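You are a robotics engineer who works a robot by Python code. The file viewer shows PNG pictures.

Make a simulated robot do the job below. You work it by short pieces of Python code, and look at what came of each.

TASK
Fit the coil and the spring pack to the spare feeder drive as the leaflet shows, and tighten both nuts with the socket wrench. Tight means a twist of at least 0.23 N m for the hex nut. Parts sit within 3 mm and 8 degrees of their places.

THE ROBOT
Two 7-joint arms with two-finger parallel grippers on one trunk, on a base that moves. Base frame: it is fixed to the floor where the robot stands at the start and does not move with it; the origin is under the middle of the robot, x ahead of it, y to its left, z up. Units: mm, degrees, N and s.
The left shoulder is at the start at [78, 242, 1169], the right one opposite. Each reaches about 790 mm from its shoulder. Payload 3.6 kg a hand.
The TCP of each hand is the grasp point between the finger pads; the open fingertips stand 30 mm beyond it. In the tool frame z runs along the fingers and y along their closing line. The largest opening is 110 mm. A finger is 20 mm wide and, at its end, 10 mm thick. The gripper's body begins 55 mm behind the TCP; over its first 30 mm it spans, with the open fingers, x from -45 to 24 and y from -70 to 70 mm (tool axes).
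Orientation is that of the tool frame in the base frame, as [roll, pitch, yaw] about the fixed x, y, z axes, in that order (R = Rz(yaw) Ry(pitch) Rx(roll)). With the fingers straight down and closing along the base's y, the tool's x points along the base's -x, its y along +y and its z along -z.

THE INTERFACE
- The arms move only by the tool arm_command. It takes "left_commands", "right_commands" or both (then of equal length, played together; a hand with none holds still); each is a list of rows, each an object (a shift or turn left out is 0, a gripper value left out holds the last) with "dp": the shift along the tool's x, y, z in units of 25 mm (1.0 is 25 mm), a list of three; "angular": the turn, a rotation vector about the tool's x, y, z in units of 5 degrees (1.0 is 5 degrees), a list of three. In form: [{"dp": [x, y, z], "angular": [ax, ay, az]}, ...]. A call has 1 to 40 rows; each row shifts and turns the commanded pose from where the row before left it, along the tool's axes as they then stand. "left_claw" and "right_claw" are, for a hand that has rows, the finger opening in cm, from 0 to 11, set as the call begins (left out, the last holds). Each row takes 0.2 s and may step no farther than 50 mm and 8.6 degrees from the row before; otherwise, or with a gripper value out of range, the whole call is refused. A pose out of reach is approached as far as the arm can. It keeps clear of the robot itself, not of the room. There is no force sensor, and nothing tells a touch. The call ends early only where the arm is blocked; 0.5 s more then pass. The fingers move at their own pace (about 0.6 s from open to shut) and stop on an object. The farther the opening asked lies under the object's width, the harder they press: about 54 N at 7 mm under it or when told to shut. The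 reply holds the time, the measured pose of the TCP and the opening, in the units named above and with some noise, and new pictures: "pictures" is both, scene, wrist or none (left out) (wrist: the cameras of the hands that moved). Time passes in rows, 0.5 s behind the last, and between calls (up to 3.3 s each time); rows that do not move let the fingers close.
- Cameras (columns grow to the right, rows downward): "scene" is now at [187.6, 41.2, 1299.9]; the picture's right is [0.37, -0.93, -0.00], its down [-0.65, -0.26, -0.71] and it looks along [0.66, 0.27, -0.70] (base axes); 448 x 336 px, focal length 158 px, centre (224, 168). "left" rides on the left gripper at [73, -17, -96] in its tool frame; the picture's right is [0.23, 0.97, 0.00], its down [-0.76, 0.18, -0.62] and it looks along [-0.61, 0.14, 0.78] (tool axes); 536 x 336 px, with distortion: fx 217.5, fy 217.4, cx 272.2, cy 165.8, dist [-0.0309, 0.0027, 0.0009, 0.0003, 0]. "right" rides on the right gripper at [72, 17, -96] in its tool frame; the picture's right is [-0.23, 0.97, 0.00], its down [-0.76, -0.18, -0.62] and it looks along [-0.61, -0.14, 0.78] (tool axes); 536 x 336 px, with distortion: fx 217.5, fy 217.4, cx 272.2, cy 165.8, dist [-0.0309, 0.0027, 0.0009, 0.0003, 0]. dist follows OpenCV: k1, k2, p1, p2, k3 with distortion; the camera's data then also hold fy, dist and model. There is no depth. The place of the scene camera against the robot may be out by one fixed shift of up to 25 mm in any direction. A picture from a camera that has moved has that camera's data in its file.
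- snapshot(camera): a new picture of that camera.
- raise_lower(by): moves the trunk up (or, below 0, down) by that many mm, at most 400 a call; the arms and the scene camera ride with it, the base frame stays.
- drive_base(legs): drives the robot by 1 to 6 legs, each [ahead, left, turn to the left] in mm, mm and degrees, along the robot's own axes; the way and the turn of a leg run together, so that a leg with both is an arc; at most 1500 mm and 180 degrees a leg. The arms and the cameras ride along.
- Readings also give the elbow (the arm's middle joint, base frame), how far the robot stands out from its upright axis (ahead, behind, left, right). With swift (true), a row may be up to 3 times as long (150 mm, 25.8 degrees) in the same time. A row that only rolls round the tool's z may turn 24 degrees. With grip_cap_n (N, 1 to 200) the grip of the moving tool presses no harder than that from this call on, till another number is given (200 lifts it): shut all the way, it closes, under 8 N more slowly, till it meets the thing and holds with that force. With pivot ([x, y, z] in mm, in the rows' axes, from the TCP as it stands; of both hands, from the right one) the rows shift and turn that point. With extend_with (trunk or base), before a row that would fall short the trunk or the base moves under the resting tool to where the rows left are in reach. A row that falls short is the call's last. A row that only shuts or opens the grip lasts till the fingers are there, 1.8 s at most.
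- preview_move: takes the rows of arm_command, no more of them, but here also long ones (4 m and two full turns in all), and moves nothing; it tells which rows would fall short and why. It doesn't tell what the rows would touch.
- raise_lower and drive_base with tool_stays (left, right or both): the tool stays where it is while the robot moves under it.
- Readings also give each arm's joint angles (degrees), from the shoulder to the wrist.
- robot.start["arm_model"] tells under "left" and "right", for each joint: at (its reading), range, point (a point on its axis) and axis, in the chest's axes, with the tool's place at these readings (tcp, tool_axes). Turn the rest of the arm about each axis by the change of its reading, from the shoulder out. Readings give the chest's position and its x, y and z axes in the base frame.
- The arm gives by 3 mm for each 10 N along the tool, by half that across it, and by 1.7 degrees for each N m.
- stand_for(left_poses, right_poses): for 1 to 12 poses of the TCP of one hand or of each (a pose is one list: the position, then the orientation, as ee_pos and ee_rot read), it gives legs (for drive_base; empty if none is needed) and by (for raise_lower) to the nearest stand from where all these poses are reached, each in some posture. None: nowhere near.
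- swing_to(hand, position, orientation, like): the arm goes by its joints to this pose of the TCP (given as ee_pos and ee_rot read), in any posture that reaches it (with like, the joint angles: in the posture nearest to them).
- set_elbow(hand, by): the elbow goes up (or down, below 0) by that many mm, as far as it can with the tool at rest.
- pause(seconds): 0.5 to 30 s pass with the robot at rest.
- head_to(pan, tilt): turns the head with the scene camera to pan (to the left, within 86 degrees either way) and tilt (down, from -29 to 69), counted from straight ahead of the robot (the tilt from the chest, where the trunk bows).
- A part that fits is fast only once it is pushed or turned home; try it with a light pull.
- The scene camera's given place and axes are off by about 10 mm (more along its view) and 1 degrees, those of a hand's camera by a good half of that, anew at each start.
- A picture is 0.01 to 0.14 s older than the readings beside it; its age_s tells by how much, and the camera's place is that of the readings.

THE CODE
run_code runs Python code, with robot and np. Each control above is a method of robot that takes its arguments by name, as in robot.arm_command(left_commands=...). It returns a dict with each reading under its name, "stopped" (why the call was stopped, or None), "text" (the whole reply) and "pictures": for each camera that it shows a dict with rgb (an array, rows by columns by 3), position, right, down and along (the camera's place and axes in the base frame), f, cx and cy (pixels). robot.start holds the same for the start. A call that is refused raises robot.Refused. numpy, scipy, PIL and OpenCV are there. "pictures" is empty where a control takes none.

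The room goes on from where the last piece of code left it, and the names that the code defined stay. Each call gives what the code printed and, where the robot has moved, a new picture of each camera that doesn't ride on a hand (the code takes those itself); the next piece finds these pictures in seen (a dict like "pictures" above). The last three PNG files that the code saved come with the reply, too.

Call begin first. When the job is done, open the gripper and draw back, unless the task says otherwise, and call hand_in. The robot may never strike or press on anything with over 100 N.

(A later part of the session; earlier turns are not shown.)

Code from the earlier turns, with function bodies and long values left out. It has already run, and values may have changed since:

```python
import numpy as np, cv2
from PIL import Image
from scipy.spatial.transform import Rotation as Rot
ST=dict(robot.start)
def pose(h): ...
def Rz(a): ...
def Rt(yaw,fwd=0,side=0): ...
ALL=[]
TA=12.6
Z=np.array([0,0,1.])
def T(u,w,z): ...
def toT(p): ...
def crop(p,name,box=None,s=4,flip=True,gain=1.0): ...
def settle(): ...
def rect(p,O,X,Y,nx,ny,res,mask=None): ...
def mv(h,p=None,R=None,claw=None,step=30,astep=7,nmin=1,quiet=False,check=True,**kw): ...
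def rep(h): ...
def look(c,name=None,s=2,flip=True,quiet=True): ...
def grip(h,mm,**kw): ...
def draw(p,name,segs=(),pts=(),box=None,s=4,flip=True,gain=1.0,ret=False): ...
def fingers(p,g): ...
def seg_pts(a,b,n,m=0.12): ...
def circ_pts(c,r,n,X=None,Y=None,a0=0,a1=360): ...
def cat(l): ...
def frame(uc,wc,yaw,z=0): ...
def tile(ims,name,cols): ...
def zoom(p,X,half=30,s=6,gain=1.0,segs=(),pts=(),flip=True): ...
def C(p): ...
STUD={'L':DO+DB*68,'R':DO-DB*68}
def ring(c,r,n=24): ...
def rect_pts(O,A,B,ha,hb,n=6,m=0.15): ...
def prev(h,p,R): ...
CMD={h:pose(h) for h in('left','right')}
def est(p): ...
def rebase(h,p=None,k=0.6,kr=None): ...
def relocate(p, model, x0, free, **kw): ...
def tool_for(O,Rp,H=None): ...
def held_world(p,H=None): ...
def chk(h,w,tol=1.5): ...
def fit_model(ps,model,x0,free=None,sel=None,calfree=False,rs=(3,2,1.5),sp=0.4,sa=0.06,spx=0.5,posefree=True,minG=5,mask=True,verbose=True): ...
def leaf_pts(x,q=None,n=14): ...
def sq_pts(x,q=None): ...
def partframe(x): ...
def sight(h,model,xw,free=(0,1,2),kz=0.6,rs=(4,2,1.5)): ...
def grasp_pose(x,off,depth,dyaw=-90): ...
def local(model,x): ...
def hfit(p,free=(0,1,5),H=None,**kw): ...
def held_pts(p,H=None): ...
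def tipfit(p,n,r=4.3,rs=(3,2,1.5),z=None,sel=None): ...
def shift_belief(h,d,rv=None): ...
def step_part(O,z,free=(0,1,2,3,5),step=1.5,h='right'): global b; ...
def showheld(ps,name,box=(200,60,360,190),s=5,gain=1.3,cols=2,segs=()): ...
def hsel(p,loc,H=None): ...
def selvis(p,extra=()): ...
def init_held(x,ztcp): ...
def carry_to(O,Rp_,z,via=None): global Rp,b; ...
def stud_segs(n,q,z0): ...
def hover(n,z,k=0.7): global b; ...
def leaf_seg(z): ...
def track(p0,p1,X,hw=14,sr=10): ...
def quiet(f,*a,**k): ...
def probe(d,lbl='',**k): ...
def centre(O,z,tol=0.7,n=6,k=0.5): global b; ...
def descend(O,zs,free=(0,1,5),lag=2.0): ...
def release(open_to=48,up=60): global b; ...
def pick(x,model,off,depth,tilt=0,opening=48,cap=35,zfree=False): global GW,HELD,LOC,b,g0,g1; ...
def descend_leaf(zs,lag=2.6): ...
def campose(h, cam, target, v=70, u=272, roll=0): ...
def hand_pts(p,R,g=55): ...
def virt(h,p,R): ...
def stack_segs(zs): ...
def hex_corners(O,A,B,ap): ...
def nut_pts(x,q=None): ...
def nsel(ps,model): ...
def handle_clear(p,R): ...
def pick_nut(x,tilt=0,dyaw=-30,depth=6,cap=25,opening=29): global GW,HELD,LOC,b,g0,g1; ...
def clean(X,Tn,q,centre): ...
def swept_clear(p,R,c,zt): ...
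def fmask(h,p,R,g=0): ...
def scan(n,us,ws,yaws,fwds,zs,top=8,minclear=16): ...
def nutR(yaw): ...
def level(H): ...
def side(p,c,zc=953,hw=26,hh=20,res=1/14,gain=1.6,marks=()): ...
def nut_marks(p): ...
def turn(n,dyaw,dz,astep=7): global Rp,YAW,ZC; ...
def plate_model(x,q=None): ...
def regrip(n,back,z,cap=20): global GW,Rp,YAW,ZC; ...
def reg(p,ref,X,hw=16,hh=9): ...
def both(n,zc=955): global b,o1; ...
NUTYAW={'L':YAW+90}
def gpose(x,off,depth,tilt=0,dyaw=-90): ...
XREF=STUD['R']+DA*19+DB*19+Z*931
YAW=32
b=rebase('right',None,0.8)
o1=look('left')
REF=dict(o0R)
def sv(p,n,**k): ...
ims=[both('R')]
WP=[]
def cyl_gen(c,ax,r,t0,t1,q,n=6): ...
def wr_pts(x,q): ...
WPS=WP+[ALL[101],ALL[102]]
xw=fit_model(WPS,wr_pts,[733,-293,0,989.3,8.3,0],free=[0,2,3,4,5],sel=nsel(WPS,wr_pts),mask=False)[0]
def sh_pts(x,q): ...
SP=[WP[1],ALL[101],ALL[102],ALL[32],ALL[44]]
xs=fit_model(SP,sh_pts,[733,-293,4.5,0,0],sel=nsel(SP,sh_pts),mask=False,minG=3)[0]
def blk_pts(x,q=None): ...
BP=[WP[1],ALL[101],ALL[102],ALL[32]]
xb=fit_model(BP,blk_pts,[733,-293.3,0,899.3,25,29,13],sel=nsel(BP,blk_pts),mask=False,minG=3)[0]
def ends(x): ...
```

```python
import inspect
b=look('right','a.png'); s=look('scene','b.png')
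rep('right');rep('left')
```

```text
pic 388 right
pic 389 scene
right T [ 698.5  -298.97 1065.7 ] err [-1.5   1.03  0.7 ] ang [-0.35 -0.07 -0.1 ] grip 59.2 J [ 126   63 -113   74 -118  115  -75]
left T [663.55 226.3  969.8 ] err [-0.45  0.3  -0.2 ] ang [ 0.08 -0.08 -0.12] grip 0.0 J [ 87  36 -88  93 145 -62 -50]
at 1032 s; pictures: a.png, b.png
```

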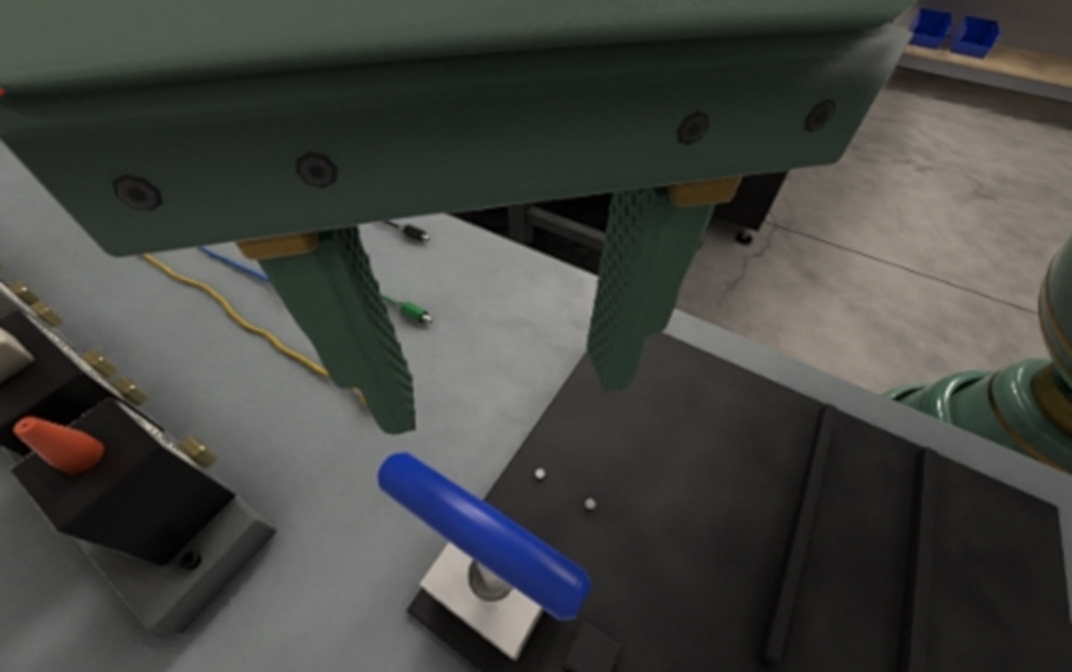

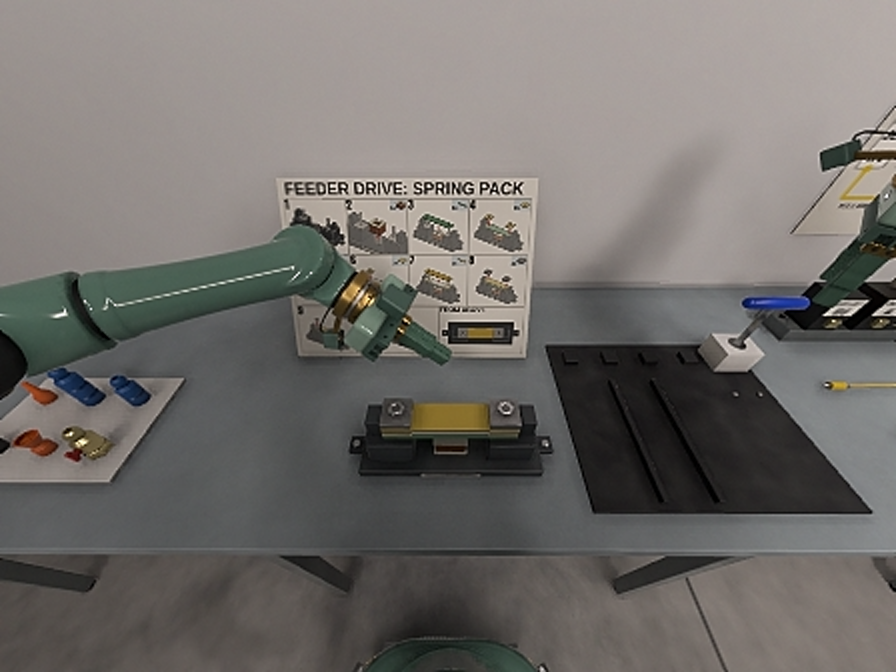

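```python
mv('right',T(733,-293.2,1060),Rt(TA-90),claw=50,step=10,astep=6)
settle();b=look('right');rebase('right',b)
mv('right',T(733,-293.2,1040),Rt(TA-90),step=6)
settle();b=look('right')
x=relocate(b,wr_pts,xw,[0,2],rs=(4,2,1.5));print(toT(est(b)[0]))
O,A,B=frame(*xw[:4])
draw(b,'a.png',segs=[np.array([O-B*45,O+B*45])]+fingers(b,50),pts=list(wr_pts(x,C(b))[0]),box=(130,80,400,336),s=4)
```

```text
right T [ 731.94 -293.33 1062.4 ] err [-1.06 -0.13  2.4 ] ang [-0.1 -0.1  0. ] grip 49.7 J [ 124   56 -115   64 -112  112 -122]
pic 390 right
rebase right [-0.95 -0.05  2.2 ] [-0.12 -0.04 -0.02]
right T [ 733.36 -293.85 1040.7 ] err [ 0.36 -0.65  0.7 ] ang [-0.1 -0.  -0. ] grip 49.7 J [ 121   57 -114   64 -112  109 -120]
pic 391 right
fit [ 732.62 -293.22   -0.27  988.89    8.84    0.45] sd [0.09 0.21] n 24 med px 0.17
[ 732.5  -294.   1041.62]
at 1036 s; pictures: scene, a.png
```

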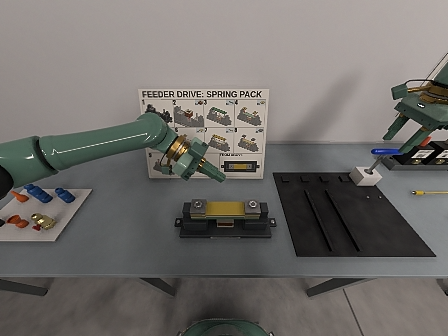

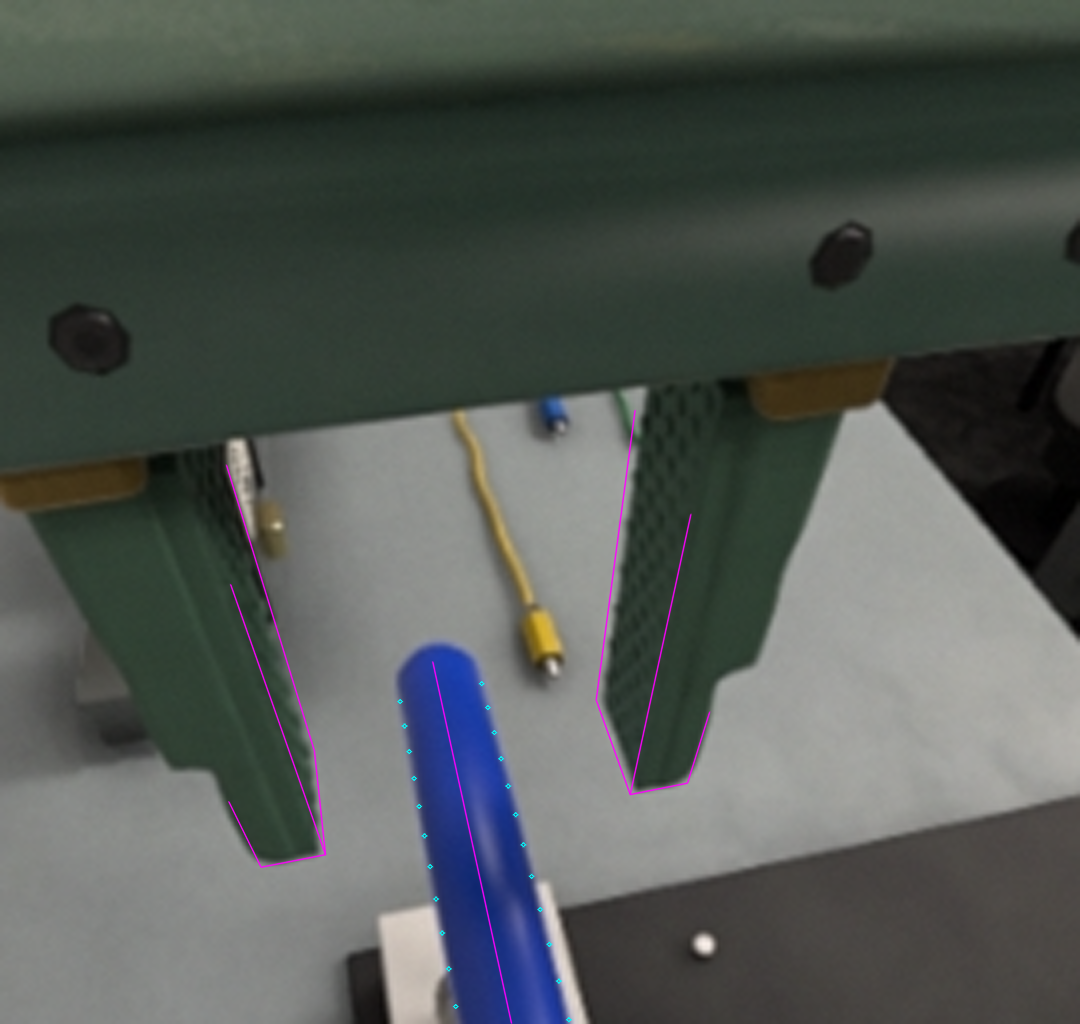

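```python
rebase('right',b,0.5)
mv('right',T(733,-293.2,1005),Rt(TA-90.3),step=5)
settle();b=look('right');rebase('right',b,0.5)
mv('right',T(733,-293.2,990),Rt(TA-90.3),step=3)
settle();b=look('right');print(toT(est(b)[0]))
x=relocate(b,wr_pts,xw,[0,2],rs=(4,2,1.5))
x2=relocate(b,blk_pts,xb,[0,1],rs=(3,2,1.5))
draw(b,'a.png',segs=[np.array([O-B*45,O+B*45])]+fingers(b,50),pts=list(wr_pts(x,C(b))[0])+list(blk_pts(xb)[0]),box=(130,0,400,256),s=4)
```

```text
rebase right [-0.5  -0.8   1.62] [-0.14 -0.02 -0.04]
right T [ 732.98 -294.18 1005.6 ] err [-0.02 -0.98  0.6 ] ang [-0.1  0.   0.2] grip 49.7 J [ 116   58 -113   66 -111  103 -116]
pic 392 right
rebase right [ 0.22 -0.58 -0.39] [-0.13 -0.03  0.29]
right T [ 732.37 -292.3   990.3 ] err [-0.63  0.9   0.3 ] ang [-0.1  0.   0.2] grip 49.7 J [ 114   58 -113   66 -110  101 -115]
pic 393 right
[ 731.99 -292.73  990.32]
fit [ 732.63 -293.22   -0.14  988.89    8.84    0.45] sd [0.08 0.17] n 24 med px 0.29
fit [ 732.52 -293.25   -0.37  899.27   25.26   30.19   12.98] sd [0.14 0.14] n 23 med px 0.11
at 1040 s; pictures: scene, a.png
```

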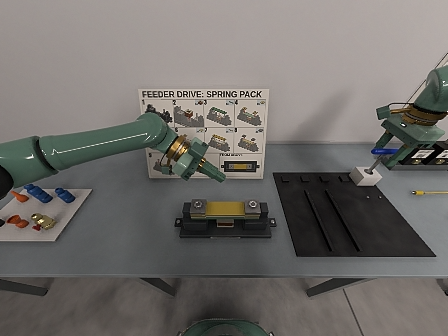

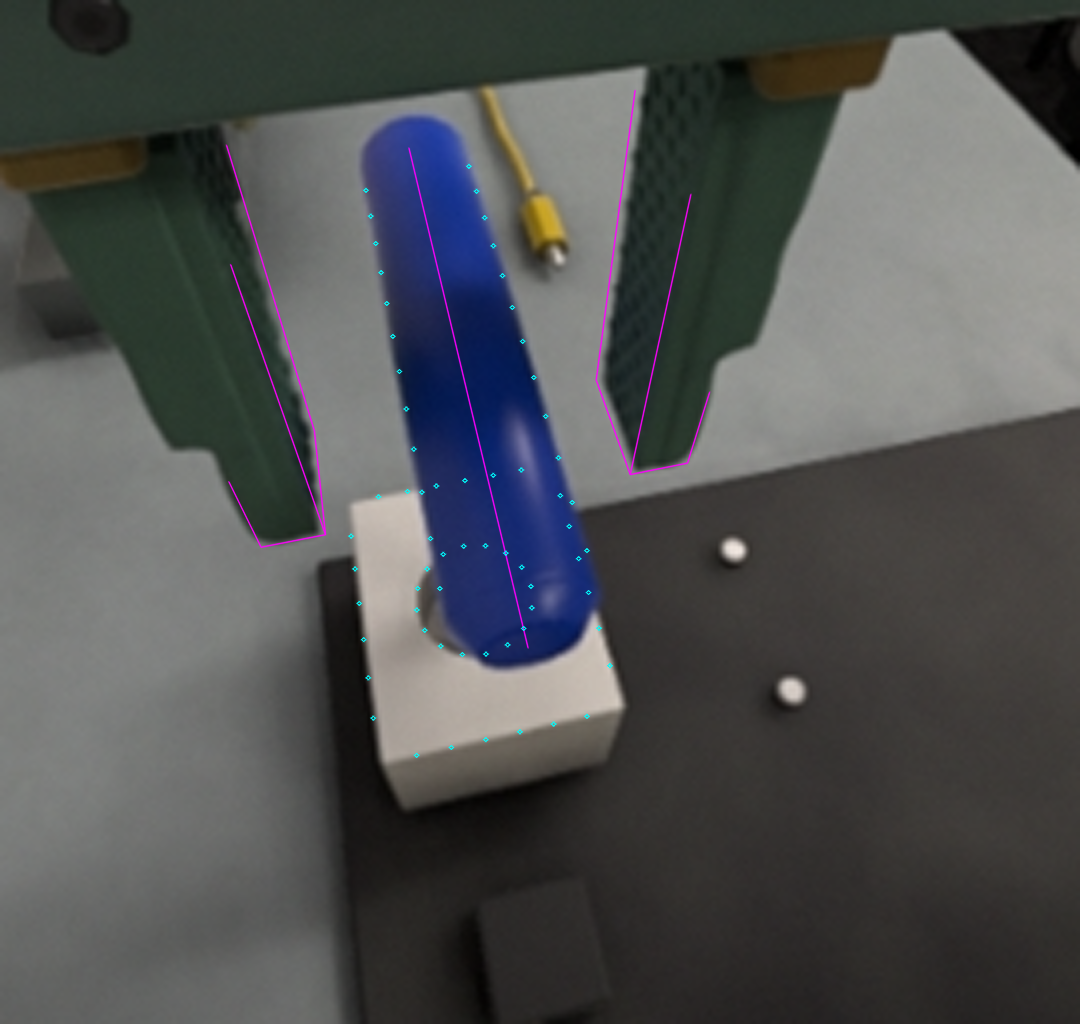

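```python
rebase('right',b,0.5)
mv('right',T(732.7,-293.2,990),Rt(TA-90.3),step=1,nmin=2)
settle();b0=look('right');print(toT(est(b0)[0]))
GW=grip('right',0,grip_cap_n=40)
settle();b=look('right');print(toT(est(b)[0]),ST['right_grip_width'])
x=relocate(b,wr_pts,xw,[0,2],rs=(4,2,1.5))
x2=relocate(b,blk_pts,xb,[0,1],rs=(3,2,1.5))
draw(b,'a.png',segs=[np.array([O-B*45,O+B*45])]+fingers(b,GW),pts=list(wr_pts(x,C(b))[0])+list(blk_pts(xb)[0]),box=(130,0,400,256),s=4)
PICK=b
```

```text
rebase right [-1.01  0.47  0.32] [-0.1  -0.04  0.23]
right T [ 732.86 -291.49  990.5 ] err [0.16 1.71 0.5 ] ang [-0.1  0.  -0.4] grip 49.7 J [ 114   58 -112   67 -110  101 -114]
pic 394 right
[ 732.78 -292.13  990.65]
right grip 17.8
pic 395 right
[ 733.23 -293.55  989.64] 17.8
fit [ 732.89 -293.22   -0.66  988.89    8.84    0.45] sd [0.1  0.24] n 19 med px 0.4
fit [ 733.54 -294.     -0.37  899.27   25.26   30.19   12.98] sd [0.14 0.15] n 20 med px 0.08
at 1044 s; pictures: scene, a.png
```

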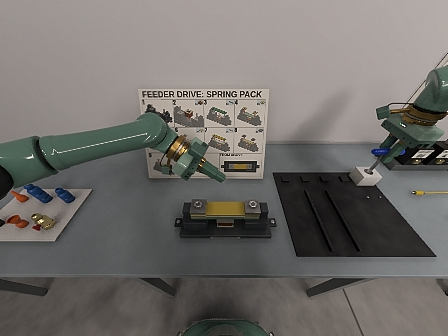

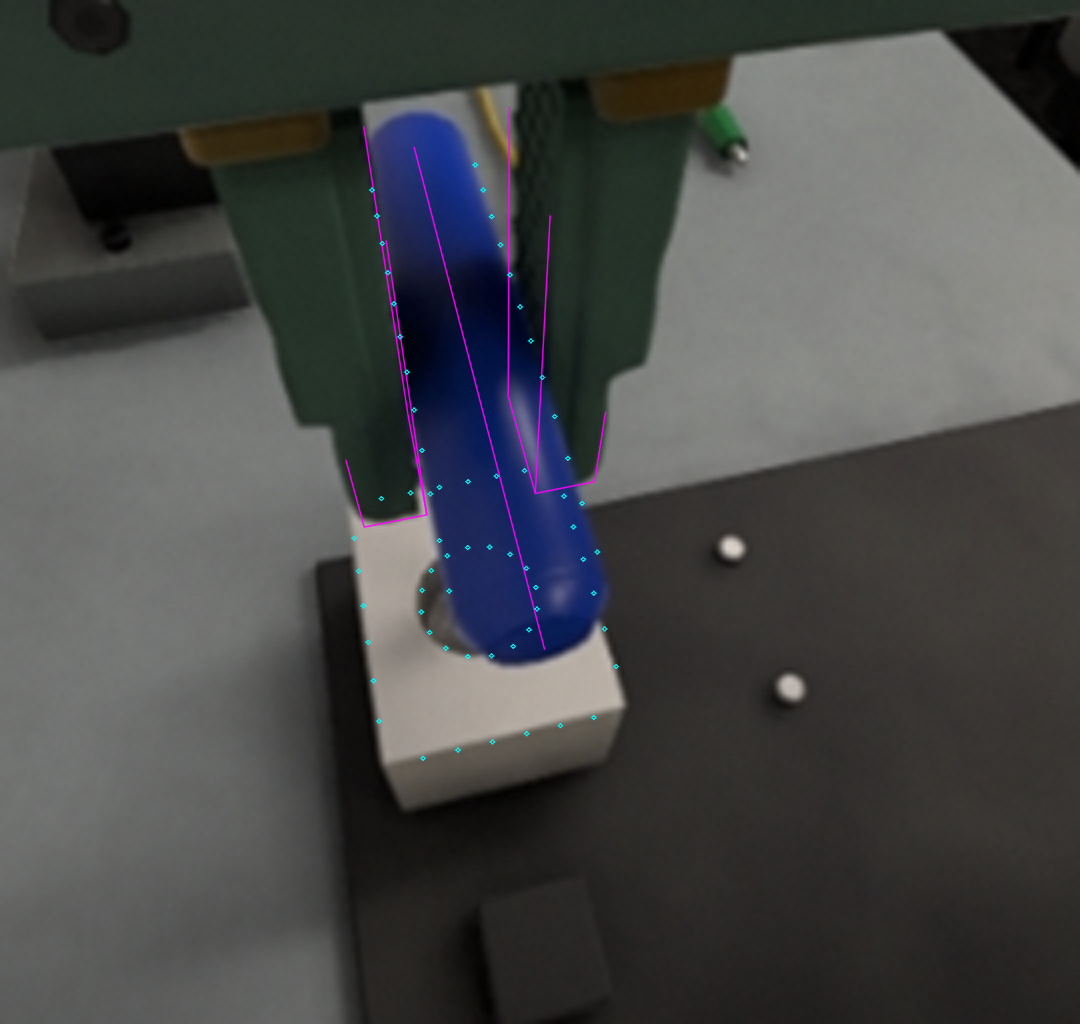

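```python
PICKCMD=CMD['right']
mv('right',CMD['right'][0]+Z*15,step=3);chk('right',GW)
settle();b1=look('right');rebase('right',b1,0.4)
mv('right',T(732.9,-293.0,1030),Rt(TA-90.3),step=3);chk('right',GW)
settle();b2=look('right');rebase('right',b2,0.4)
mv('right',T(732.9,-293.0,1058),Rt(TA-90.3),step=4);chk('right',GW)
settle();b3=look('right')
tile([draw(p,None,box=(170,100,350,300),s=3,ret=True,gain=1.3) for p in (b1,b2,b3)],'a.png',3)
s=look('scene');crop(s,'b.png',(330,100,448,220),8,False)
```

```text
right T [ 734.5  -291.96 1004.2 ] err [ 1.8   1.24 -0.8 ] ang [-0.1  0.3 -0.3] grip 17.9 J [ 116   57 -113   65 -111  104 -116]
pic 396 right
rebase right [ 1.33  0.45 -0.82] [-0.16  0.28 -0.32]
right T [ 733.14 -292.99 1030.2 ] err [0.24 0.01 0.2 ] ang [-0.  -0.2 -0.3] grip 17.9 J [ 119   57 -114   66 -112  107 -118]
pic 397 right
rebase right [0.4  0.17 0.67] [-0.1  -0.12 -0.35]
right T [ 733.76 -292.51 1058.1 ] err [0.86 0.49 0.1 ] ang [ 0.4 -0.1 -0. ] grip 17.9 J [ 123   56 -114   64 -112  111 -121]
pic 398 right
pic 399 scene
at 1051 s; pictures: scene, a.png, b.png
```

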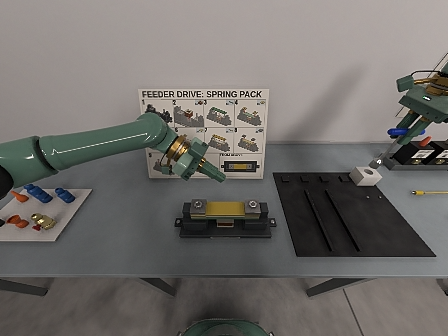

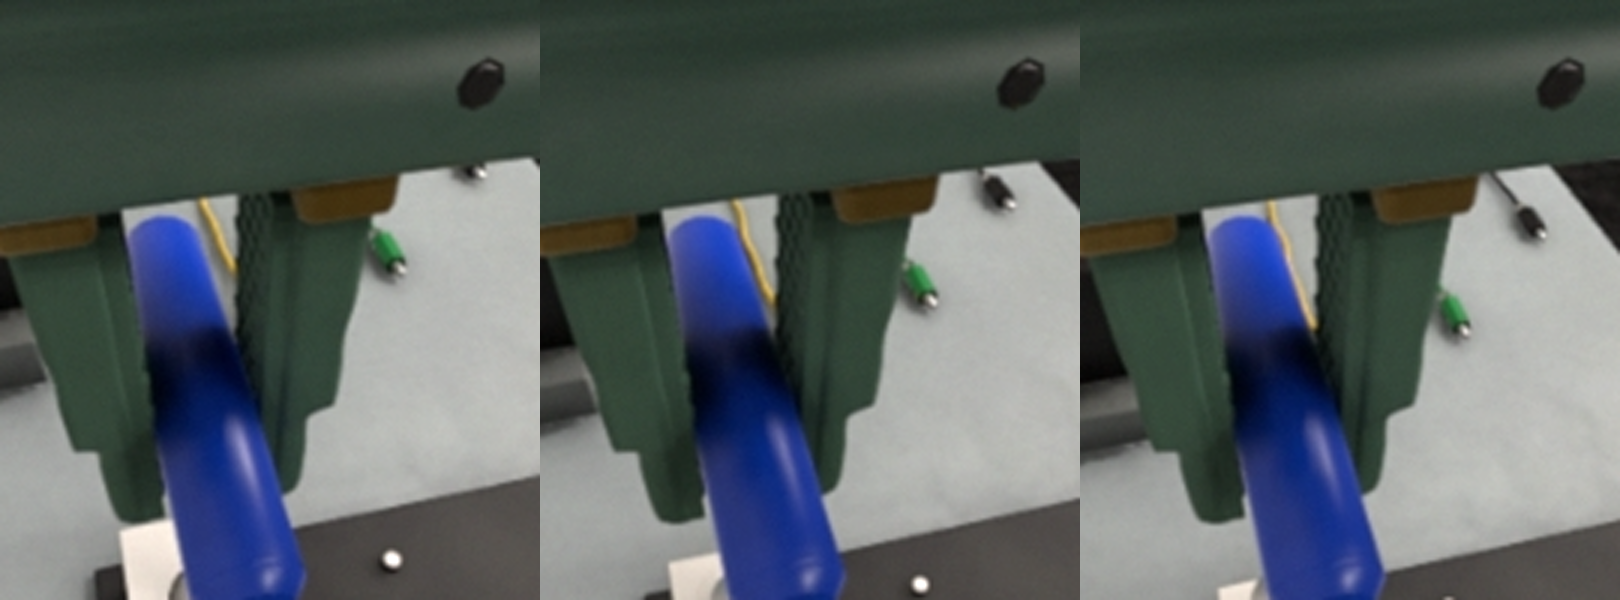

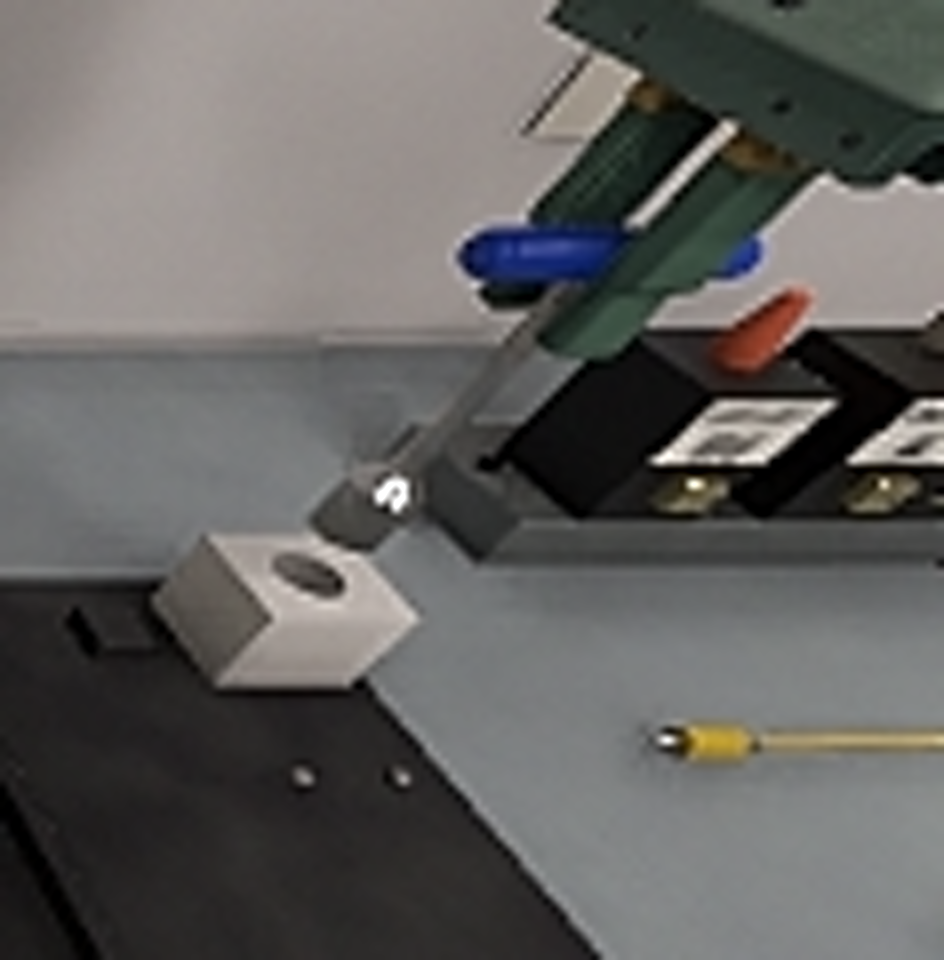

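```python
mv('right',T(690,-250,1085),Rt(TA-90.3),step=8);chk('right',GW)
mv('right',T(620,-100,1115),Rt(TA-90.3),step=10);chk('right',GW)
mv('right',T(590,60,1115),Rt(TA-90),step=10);chk('right',GW)
settle();b=look('right');rebase('right',b);o=look('left','a.png')
print(toT(C(o)['position']))
```

```text
right T [ 689.49 -249.   1084.7 ] err [-0.51  1.   -0.3 ] ang [ 0.4 -0.1 -0.1] grip 17.9 J [ 130   63 -114   83 -116  117 -111]
right T [ 618.29  -97.63 1115.8 ] err [-1.71  2.37  0.8 ] ang [ 0.3 -0.2 -0. ] grip 17.9 J [ 133   60 -106  111 -110  119  -80]
right T [ 588.1    60.67 1118.  ] err [-1.9   0.67  3.  ] ang [ 0.3 -0.1  0.1] grip 17.9 J [ 126   38  -94  115 -103  113  -50]
pic 400 right
rebase right [-1.52  0.25  1.82] [ 0.33 -0.1   0.1 ]
pic 401 left
[676.02 342.81 968.49]
at 1062 s; pictures: scene, a.png
```

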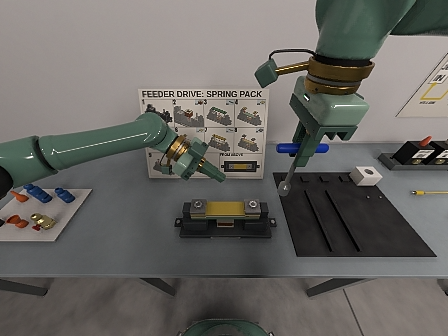

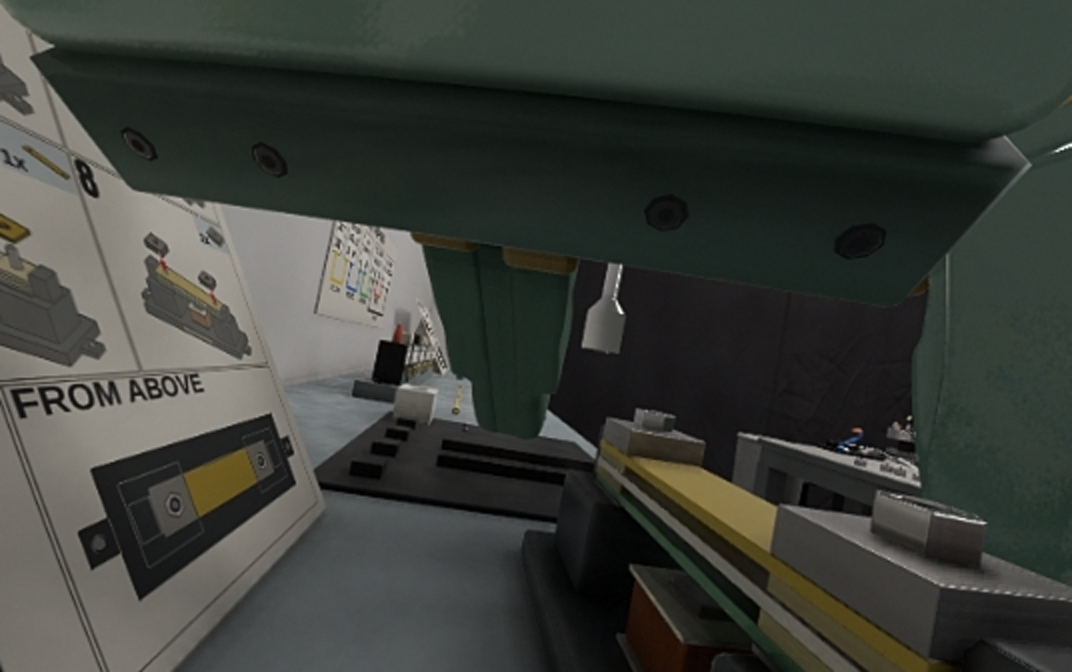

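```python
d=T(0.42,0.91,0);d/=np.linalg.norm(d)
Rtilt=Rot.from_rotvec(np.cross(-Z,d)*np.radians(32)).as_matrix()@Rt(TA-90)
tip=T(605,190,992);pt=tip-Rtilt[:,2]*130;print(toT(pt),toT(Rtilt[:,2]))
mv('right',T(590,110,1120),Rt(TA-90),step=8);chk('right',GW)
settle();b4=look('right');o4=look('left')
mv('right',pt,Rtilt,step=6,astep=3);chk('right',GW)
settle();b=look('right');o=look('left')
e,Re=est(b);e4,Re4=est(b4)
tile([zoom(o4,e4+Re4[:,2]*120,30,10,1.5,pts=[e4+Re4[:,2]*130]),zoom(o,e+Re[:,2]*120,30,10,1.8,pts=[e+Re[:,2]*130])],'a.png',2)
```

```text
[ 576.13  127.45 1102.25] [ 0.22  0.48 -0.85]
right T [ 589.71  110.52 1122.3 ] err [-0.29  0.52  2.3 ] ang [ 0.3 -0.1  0.1] grip 17.9 J [ 125   29  -92  110 -102  112  -46]
pic 402 right
pic 403 left
right T [ 575.97  126.5  1103.6 ] err [-0.16 -0.95  1.35] ang [ 0.22  0.34 -0.1 ] grip 17.9 J [ 108   45  -78  131 -109   83  -24]
pic 404 right
pic 405 left
at 1067 s; pictures: scene, a.png
```

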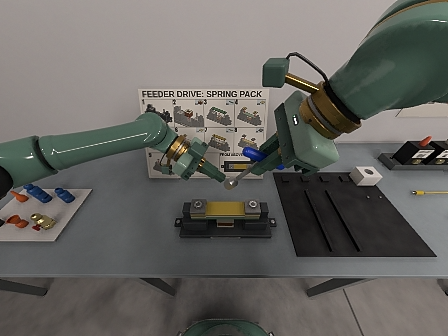

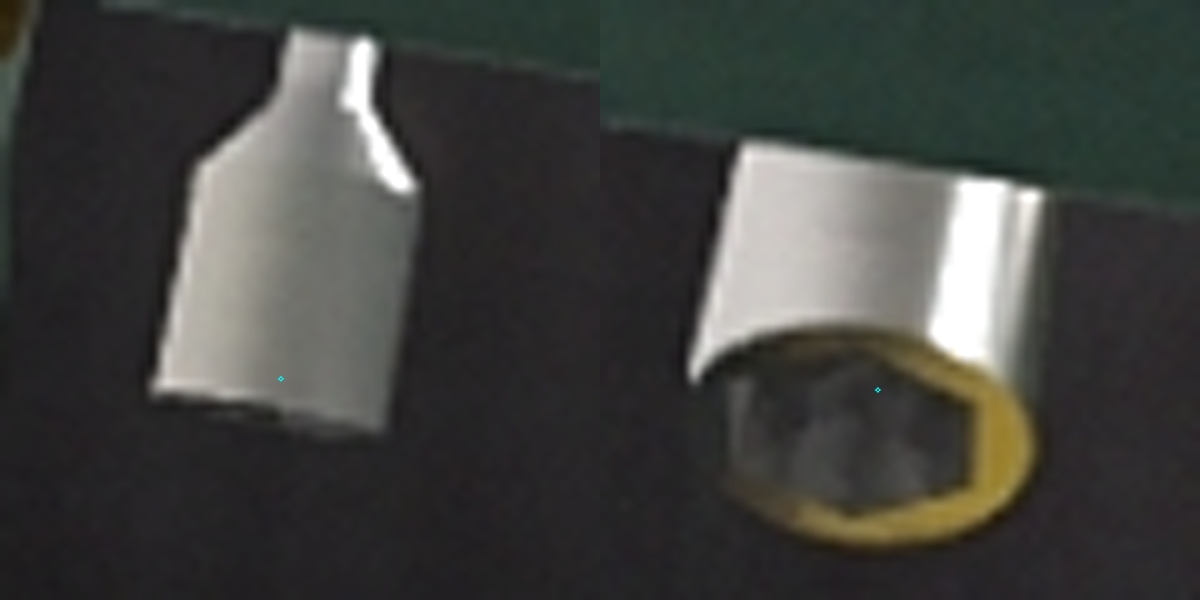

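```python
def face(o,b,c,hw=18,res=1/14,gain=2.0):
    e,Re=est(b);P=e+Re@np.array(c,float)
    im,_=rect(C(o),P-Re[:,0]*hw-Re[:,1]*hw,Re[:,0],Re[:,1],int(2*hw/res),int(2*hw/res),res)
    im=np.ascontiguousarray(np.clip(im*float(gain),0,255).astype(np.uint8))
    return im
def sock_pts_for(b):
    e,Re=est(b)
    def m(x,q):
        P=e+Re@x[:3];A=Re@Rz(x[3])[:,0];B=Re@Rz(x[3])[:,1];cs=hex_corners(P,A,B,x[5])
        return cat([circ_pts(P,x[4],20,A,B)]+[seg_pts(cs[i],cs[i+1],4,0.2) for i in range(6)])
    return m
im=face(o,b,[0,0,134]);
h=im.shape[0]//2
cv2.circle(im,(h,h),int(12.6*14),(255,0,255),1)
for a in range(6):
    c=[(int(h+14*10.1*np.cos(np.radians(30+60*k))),int(h+14*10.1*np.sin(np.radians(30+60*k)))) for k in (a,a+1)]
    cv2.line(im,c[0],c[1],(0,255,255),1)
Image.fromarray(im).save('a.png');TB,TO=b,o
```

```text
at 1067 s; pictures: a.png
```

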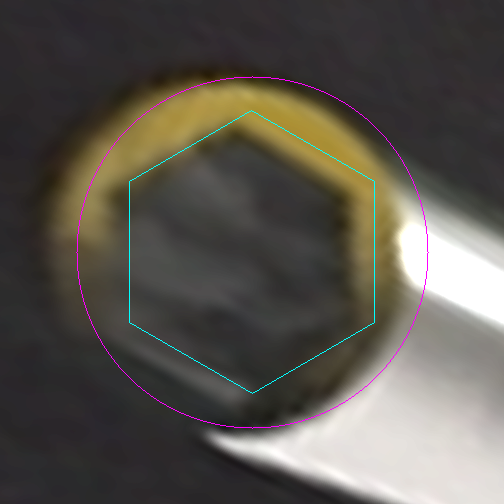

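```python
mv('right',STUD['R']+Z*1115,Rt(TA-90),step=6,astep=3);chk('right',GW)
settle();b=look('right');rebase('right',b)
mv('right',STUD['R']+Z*1100,Rt(TA-87),step=4);chk('right',GW)
PS=[]
def pair():
    settle();b=quiet(look,'right');o=quiet(look,'left');return b,o
b,o=pair();PS.append((b,o))
mv('right',None,Rt(TA-177),astep=6);chk('right',GW);b,o=pair();PS.append((b,o))
mv('right',None,Rt(TA-87),astep=6);chk('right',GW);b,o=pair();PS.append((b,o))
mv('right',None,Rt(TA+3),astep=6);chk('right',GW);b,o=pair();PS.append((b,o))
ims=[]
for b,o in PS:
    e,Re=est(b);print(toT(e+Re[:,2]*134-STUD['R']))
    q=reg(o,REF,XREF);ims.append(side(q,STUD['R'],965,hw=20,hh=25,res=1/10,marks=[e+Re[:,2]*134]))
tile(ims,'a.png',4)
tile([draw(b,None,box=(170,20,350,220),s=3,ret=True,gain=1.3,pts=[STUD['R']+Z*954]) for b,o in PS[1:]],'b.png',3)
prev('right',CMD['right'][0]-Z*18,Rt(TA+63))
```

```text
right T [ 577.58  130.96 1117.7 ] err [1.87 1.   2.7 ] ang [-0.1 -0.1 -0.2] grip 17.9 J [ 124   26  -91  112 -102  111  -40]
pic 406 right
rebase right [1.25 0.72 2.59] [ 0.   -0.11 -0.16]
right T [ 574.65  130.69 1100.  ] err [-1.05  0.73  0.  ] ang [-0.1  -0.01 -0.2 ] grip 17.9 J [ 122   26  -92  113 -103  109  -42]
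right T [ 575.96  130.6  1099.4 ] err [ 0.26  0.65 -0.6 ] ang [ 0.19  0.21 -0.1 ] grip 17.9 J [ 117   26  -86  113 -109  116   47]
right T [ 573.62  130.2  1100.4 ] err [-2.09  0.25  0.4 ] ang [-0.01  0.2   0.2 ] grip 17.9 J [ 123   26  -92  113 -102  109  -42]
right T [ 574.17  130.39 1099.9 ] err [-1.53  0.43 -0.1 ] ang [-0.02  0.3   0.1 ] grip 17.9 J [ 126   26  -96  113  -98  104 -131]
[ -1.18   0.06 966.17]
[ -0.03   0.55 966.21]
[ -2.18   0.29 966.97]
[ -1.26   0.59 966.29]
right hand would fall short: row 4, 5 (row 4: joint 7 at its end (1 is at the shoulder); short by 1.0 mm and 4.0 degrees; another posture of the arm reaches the last pose; with extend_with the robot looks for a place from which the rows are in reach)
at 1084 s; pictures: scene, a.png, b.png
```

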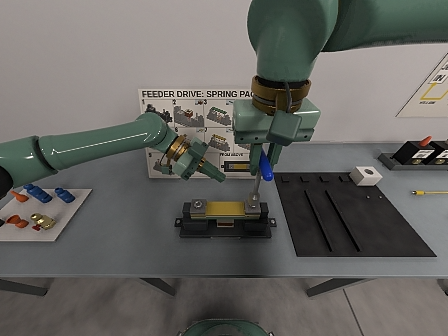

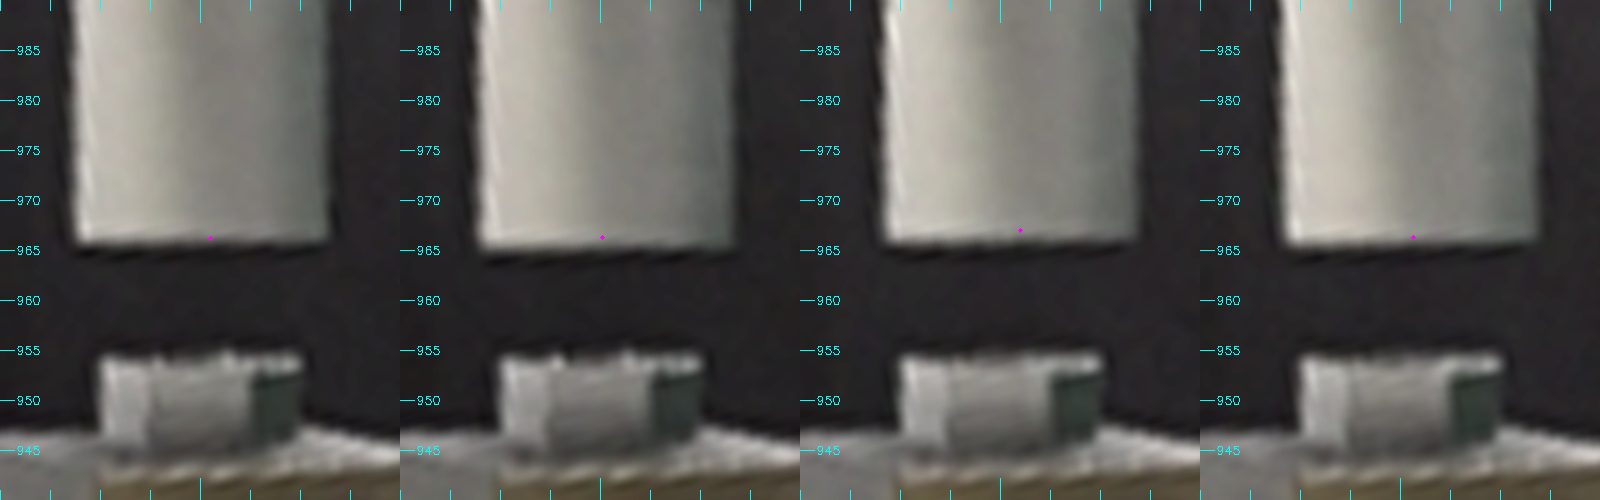

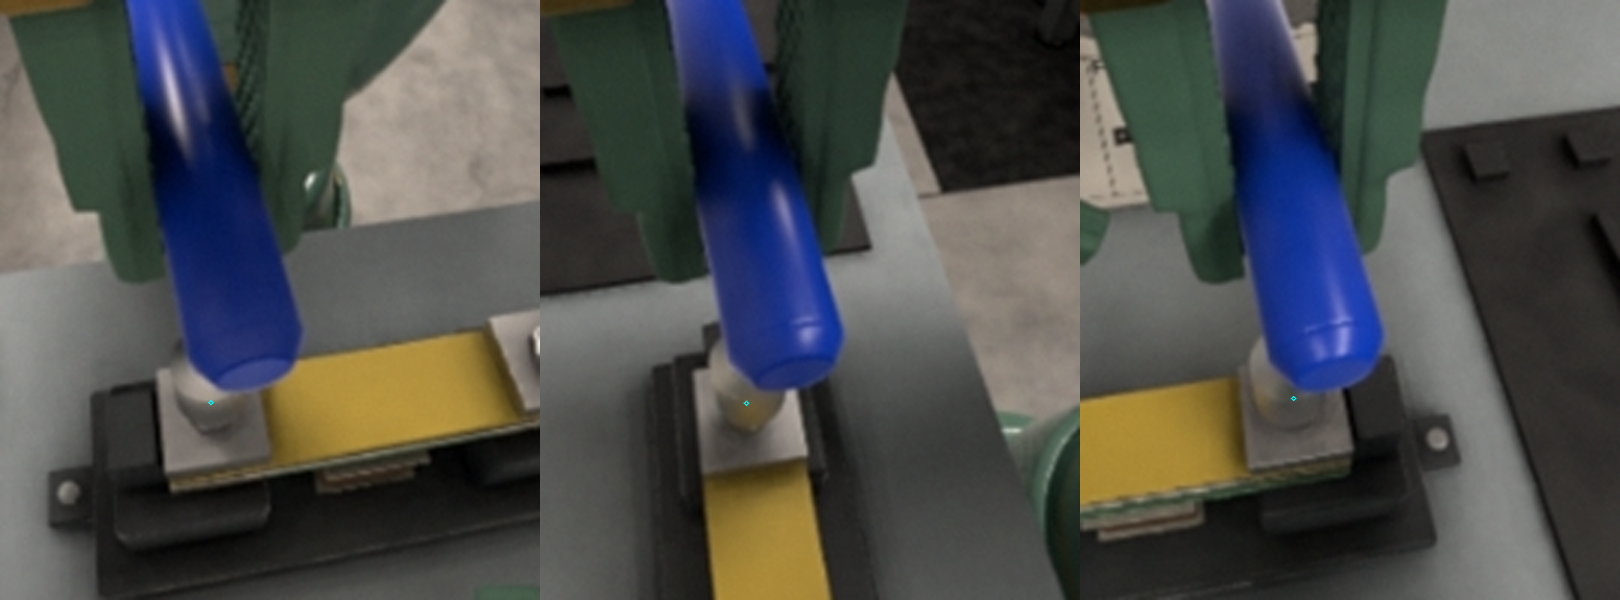

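```python
HELD=(np.array([-0.8,0.5,134.7]),np.eye(3));n='R';YAW=3.5;Rp=nutR(YAW)
def show(n,label=True):
    global b,o1
    settle();chk('right',GW,2.0);b=quiet(look,'right');o1=quiet(look,'left');O,R=held_world(b)
    c=CMD['right'][0]+CMD['right'][1]@HELD[0]
    a=toT(np.degrees(Rot.from_matrix(est(b)[1]@CMD['right'][1].T).as_rotvec()))
    print('yaw %.0f tip z %.1f cmd %.1f'%(YAW,O[2],c[2]),'off',toT(O-STUD[n])[:2],'angerr',a,'grip',ST['right_grip_width'],'J7',ST['right_joint angles'][6])
    return side(reg(o1,REF,XREF),STUD[n],955,hw=20,hh=16,res=1/10)
ZC=960;d=centre(STUD[n],ZC,tol=0.5)
ims=[show(n)]
ZC=957;d=centre(STUD[n],ZC,tol=0.5)
ims.append(show(n))
tile(ims,'a.png',4)
```

```text
part at z 959.9 off [-0.44  0.74 -0.1 ] ang [-0.08  0.25 -0.05]
part at z 960.3 off [-0.76 -0.51  0.34] ang [-0.04 -0.15 -0.04]
part at z 960.2 off [-0.81 -0.41  0.23] ang [-0.04 -0.14 -0.03]
part at z 958.3 off [-0.01  0.66 -1.66] ang [-0.08 -0.1  -0.02]
part at z 961.5 off [0.93 0.69 1.47] ang [ 0.01 -0.18 -0.01]
part at z 958.9 off [-1.28 -1.   -1.12] ang [-0.01  0.37 -0.04]
yaw 4 tip z 958.9 cmd 959.4 off [-1.29 -0.89] angerr [-0.01  0.18 -0.02] grip 17.9 J7 -131.2
part at z 957.0 off [0.71 0.26 0.02] ang [-0.    0.3  -0.01]
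part at z 957.4 off [-0.06 -0.4   0.35] ang [-0.12 -0.02  0.03]
yaw 4 tip z 957.4 cmd 957.0 off [-0.04 -0.35] angerr [-0.12 -0.02  0.04] grip 17.9 J7 -130.4
at 1093 s; pictures: scene, a.png
```

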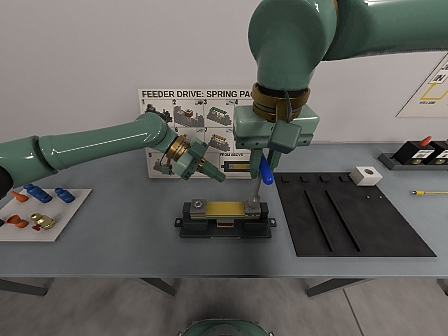

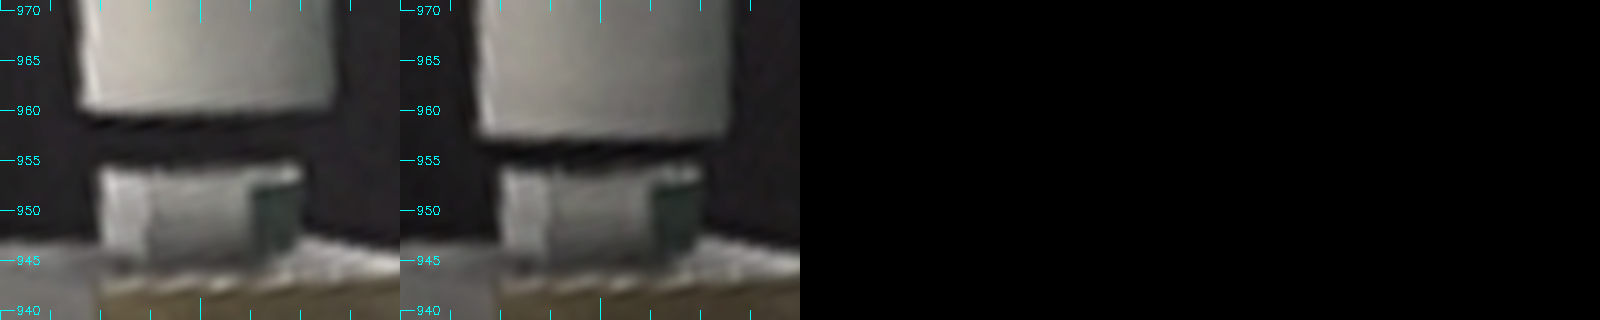

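```python
ims=[]
for ZC in (955,953,951,949):
    mv('right',*tool_for(STUD[n]+Z*ZC,Rp),step=1,quiet=True);ims.append(show(n))
    if held_world(b)[0][2]-ZC>2.5: print('held up');break
tile(ims,'a.png',4)
```

```text
yaw 4 tip z 954.4 cmd 955.0 off [-0.13  0.08] angerr [-0.09 -0.04  0.08] grip 17.9 J7 -130.2
yaw 4 tip z 953.2 cmd 953.0 off [ 0.   -0.71] angerr [-0.12  0.   -0.01] grip 17.9 J7 -130.0
yaw 4 tip z 951.6 cmd 951.0 off [0.15 0.66] angerr [-0.03 -0.38 -0.  ] grip 17.9 J7 -129.5
yaw 4 tip z 948.6 cmd 949.0 off [ 0.07 -0.23] angerr [-0.   -0.26 -0.03] grip 17.9 J7 -129.3
at 1098 s; pictures: scene, a.png
```

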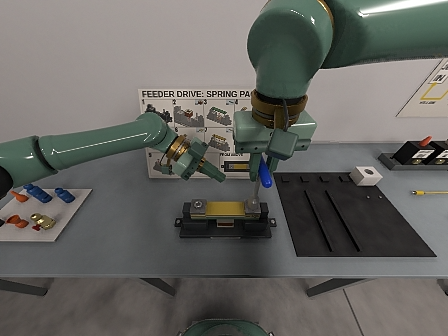

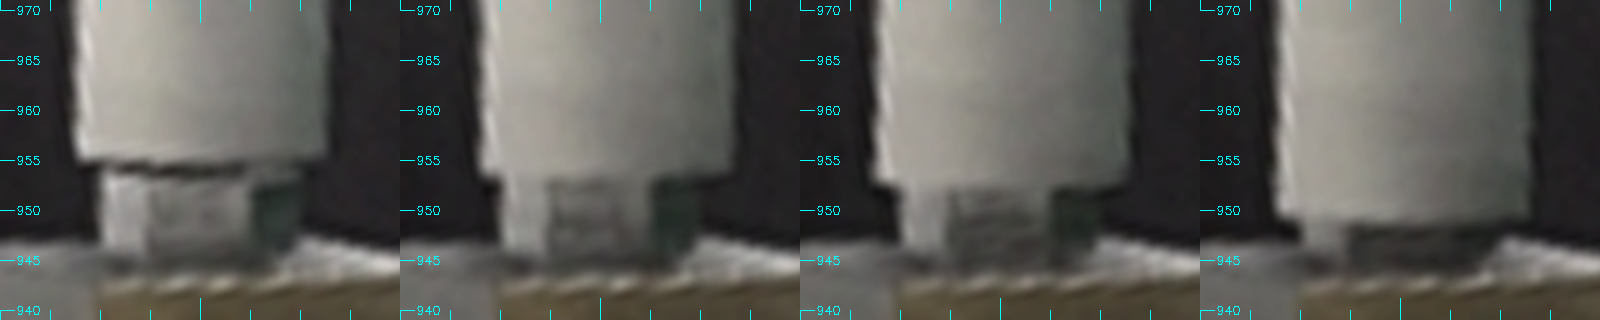

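```python
ims=[]
for ZC in (947,945.5):
    mv('right',*tool_for(STUD[n]+Z*ZC,Rp),step=1,quiet=True);ims.append(show(n))
LOG=[]
def lagnow():
    p1,R1=pose('right');p,R=CMD['right']
    return toT(np.degrees(Rot.from_matrix(R1@R.T).as_rotvec())),toT(p1+R1@HELD[0]-STUD[n])
def wind(total,st=5,lim=0.9,gl=0.5):
    global YAW,Rp
    out=[]
    for i in range(int(round(total/st))):
        YAW-=st;Rp=nutR(YAW);mv('right',*tool_for(STUD[n]+Z*ZC,Rp),astep=2.5,quiet=True,check=False)
        a,t=lagnow();g=ST['right_grip_width'];LOG.append((n,YAW,*a,*t,g,ST['right_joint angles'][6]))
        out.append('%.0f:%.1f'%(YAW,a[2]))
        if a[2]>lim or abs(g-17.9)>gl or np.hypot(a[0],a[1])>1.2 or ST['right_joint angles'][6]>160:
            print(' '.join(out));print('stop',a,t,g);return True
    print(' '.join(out));print(a,t,g);return False
hit=wind(60);ims.append(show(n))
if not hit: hit=wind(60);ims.append(show(n))
tile(ims,'a.png',4)
```

```text
yaw 4 tip z 947.0 cmd 947.0 off [ 0.34 -0.55] angerr [ 0.03 -0.17  0.04] grip 17.9 J7 -129.2
yaw 4 tip z 946.1 cmd 945.5 off [0.18 0.76] angerr [ 0.03 -0.22  0.04] grip 17.9 J7 -129.1
-2:0.3 -6:0.7 -12:0.1 -16:0.3 -22:0.5 -26:0.1 -32:0.4 -36:0.2 -42:0.4 -46:0.1 -52:0.3 -56:0.2
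[ 0.36 -0.    0.2 ] [  0.18  -0.32 944.3 ] 17.9
yaw -56 tip z 944.4 cmd 945.5 off [ 0.62 -0.72] angerr [ 0.41 -0.09  0.28] grip 17.9 J7 -70.0
-62:0.2 -66:0.1 -72:-0.0 -76:0.3 -82:-0.0 -86:0.0 -92:-0.0 -96:0.1 -102:0.4 -106:0.1 -112:0.2 -116:0.0
[0.27 0.09 0.  ] [ -1.1    0.31 944.7 ] 17.9
yaw -116 tip z 945.9 cmd 945.5 off [-1.67 -2.24] angerr [ 0.16 -0.11  0.15] grip 17.9 J7 -10.7
at 1121 s; pictures: scene, a.png
```

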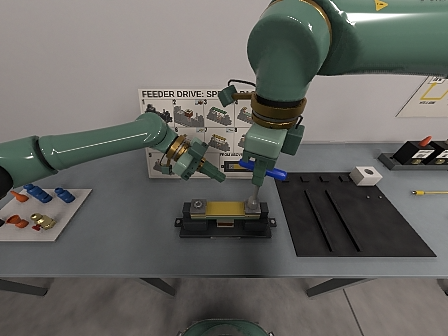

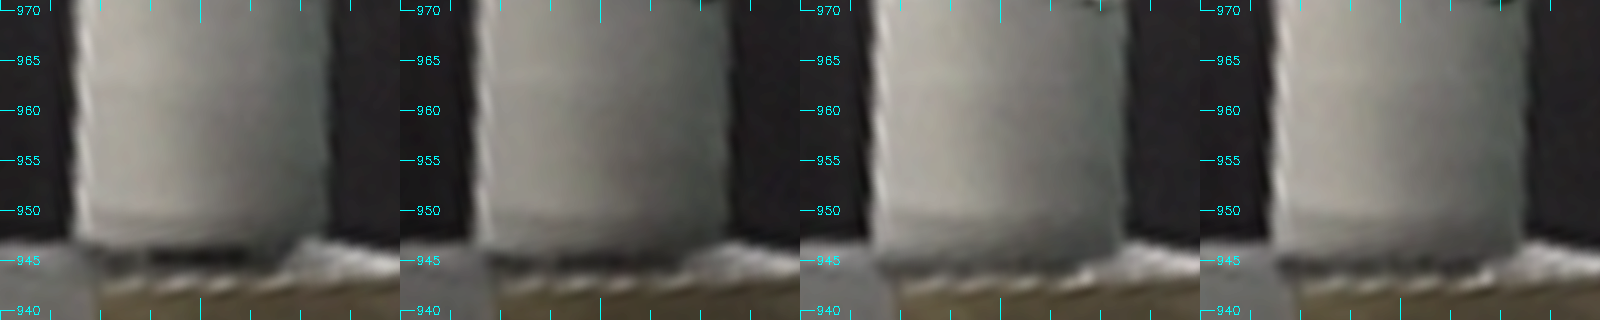

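```python
ims=[];B0=b
for k in range(3):
    hit=wind(55);ims.append(show(n))
    if hit: break
tile(ims,'a.png',4)
tile([draw(p,None,box=(170,20,350,260),s=3,ret=True,gain=1.3) for p in (B0,b)],'b.png',2)
```

```text
-122:0.2 -126:0.1 -132:0.1 -136:0.2 -142:0.3 -146:0.0 -152:0.2 -156:0.3 -162:0.2 -166:0.1 -172:0.4
[ 0.03 -0.2   0.4 ] [ -0.7    0.16 945.9 ] 17.9
yaw -172 tip z 945.8 cmd 945.5 off [-2.27 -0.1 ] angerr [ 0.04 -0.2   0.34] grip 17.9 J7 42.7
-176:0.2 -182:0.1 -186:0.3 -192:0.1 -196:0.0 -202:0.3 -206:0.2 -212:0.1 -216:-0.2 -222:0.2 -226:0.2
[0.21 0.07 0.2 ] [ -2.38  -0.11 944.9 ] 17.9
yaw -226 tip z 944.2 cmd 945.5 off [-2.76  0.27] angerr [0.19 0.09 0.06] grip 17.9 J7 95.7
-232:-0.0 -236:0.2 -242:-0.2 -246:0.2 -252:0.2 -256:0.3 -262:0.2 -266:0.2 -272:0.0 -276:-0.0 -282:0.2
[ 0.16 -0.24  0.2 ] [ -1.26   0.54 945.  ] 17.9
yaw -282 tip z 945.1 cmd 945.5 off [-1.12  1.61] angerr [ 0.23 -0.25  0.18] grip 17.9 J7 146.6
at 1147 s; pictures: scene, a.png, b.png
```

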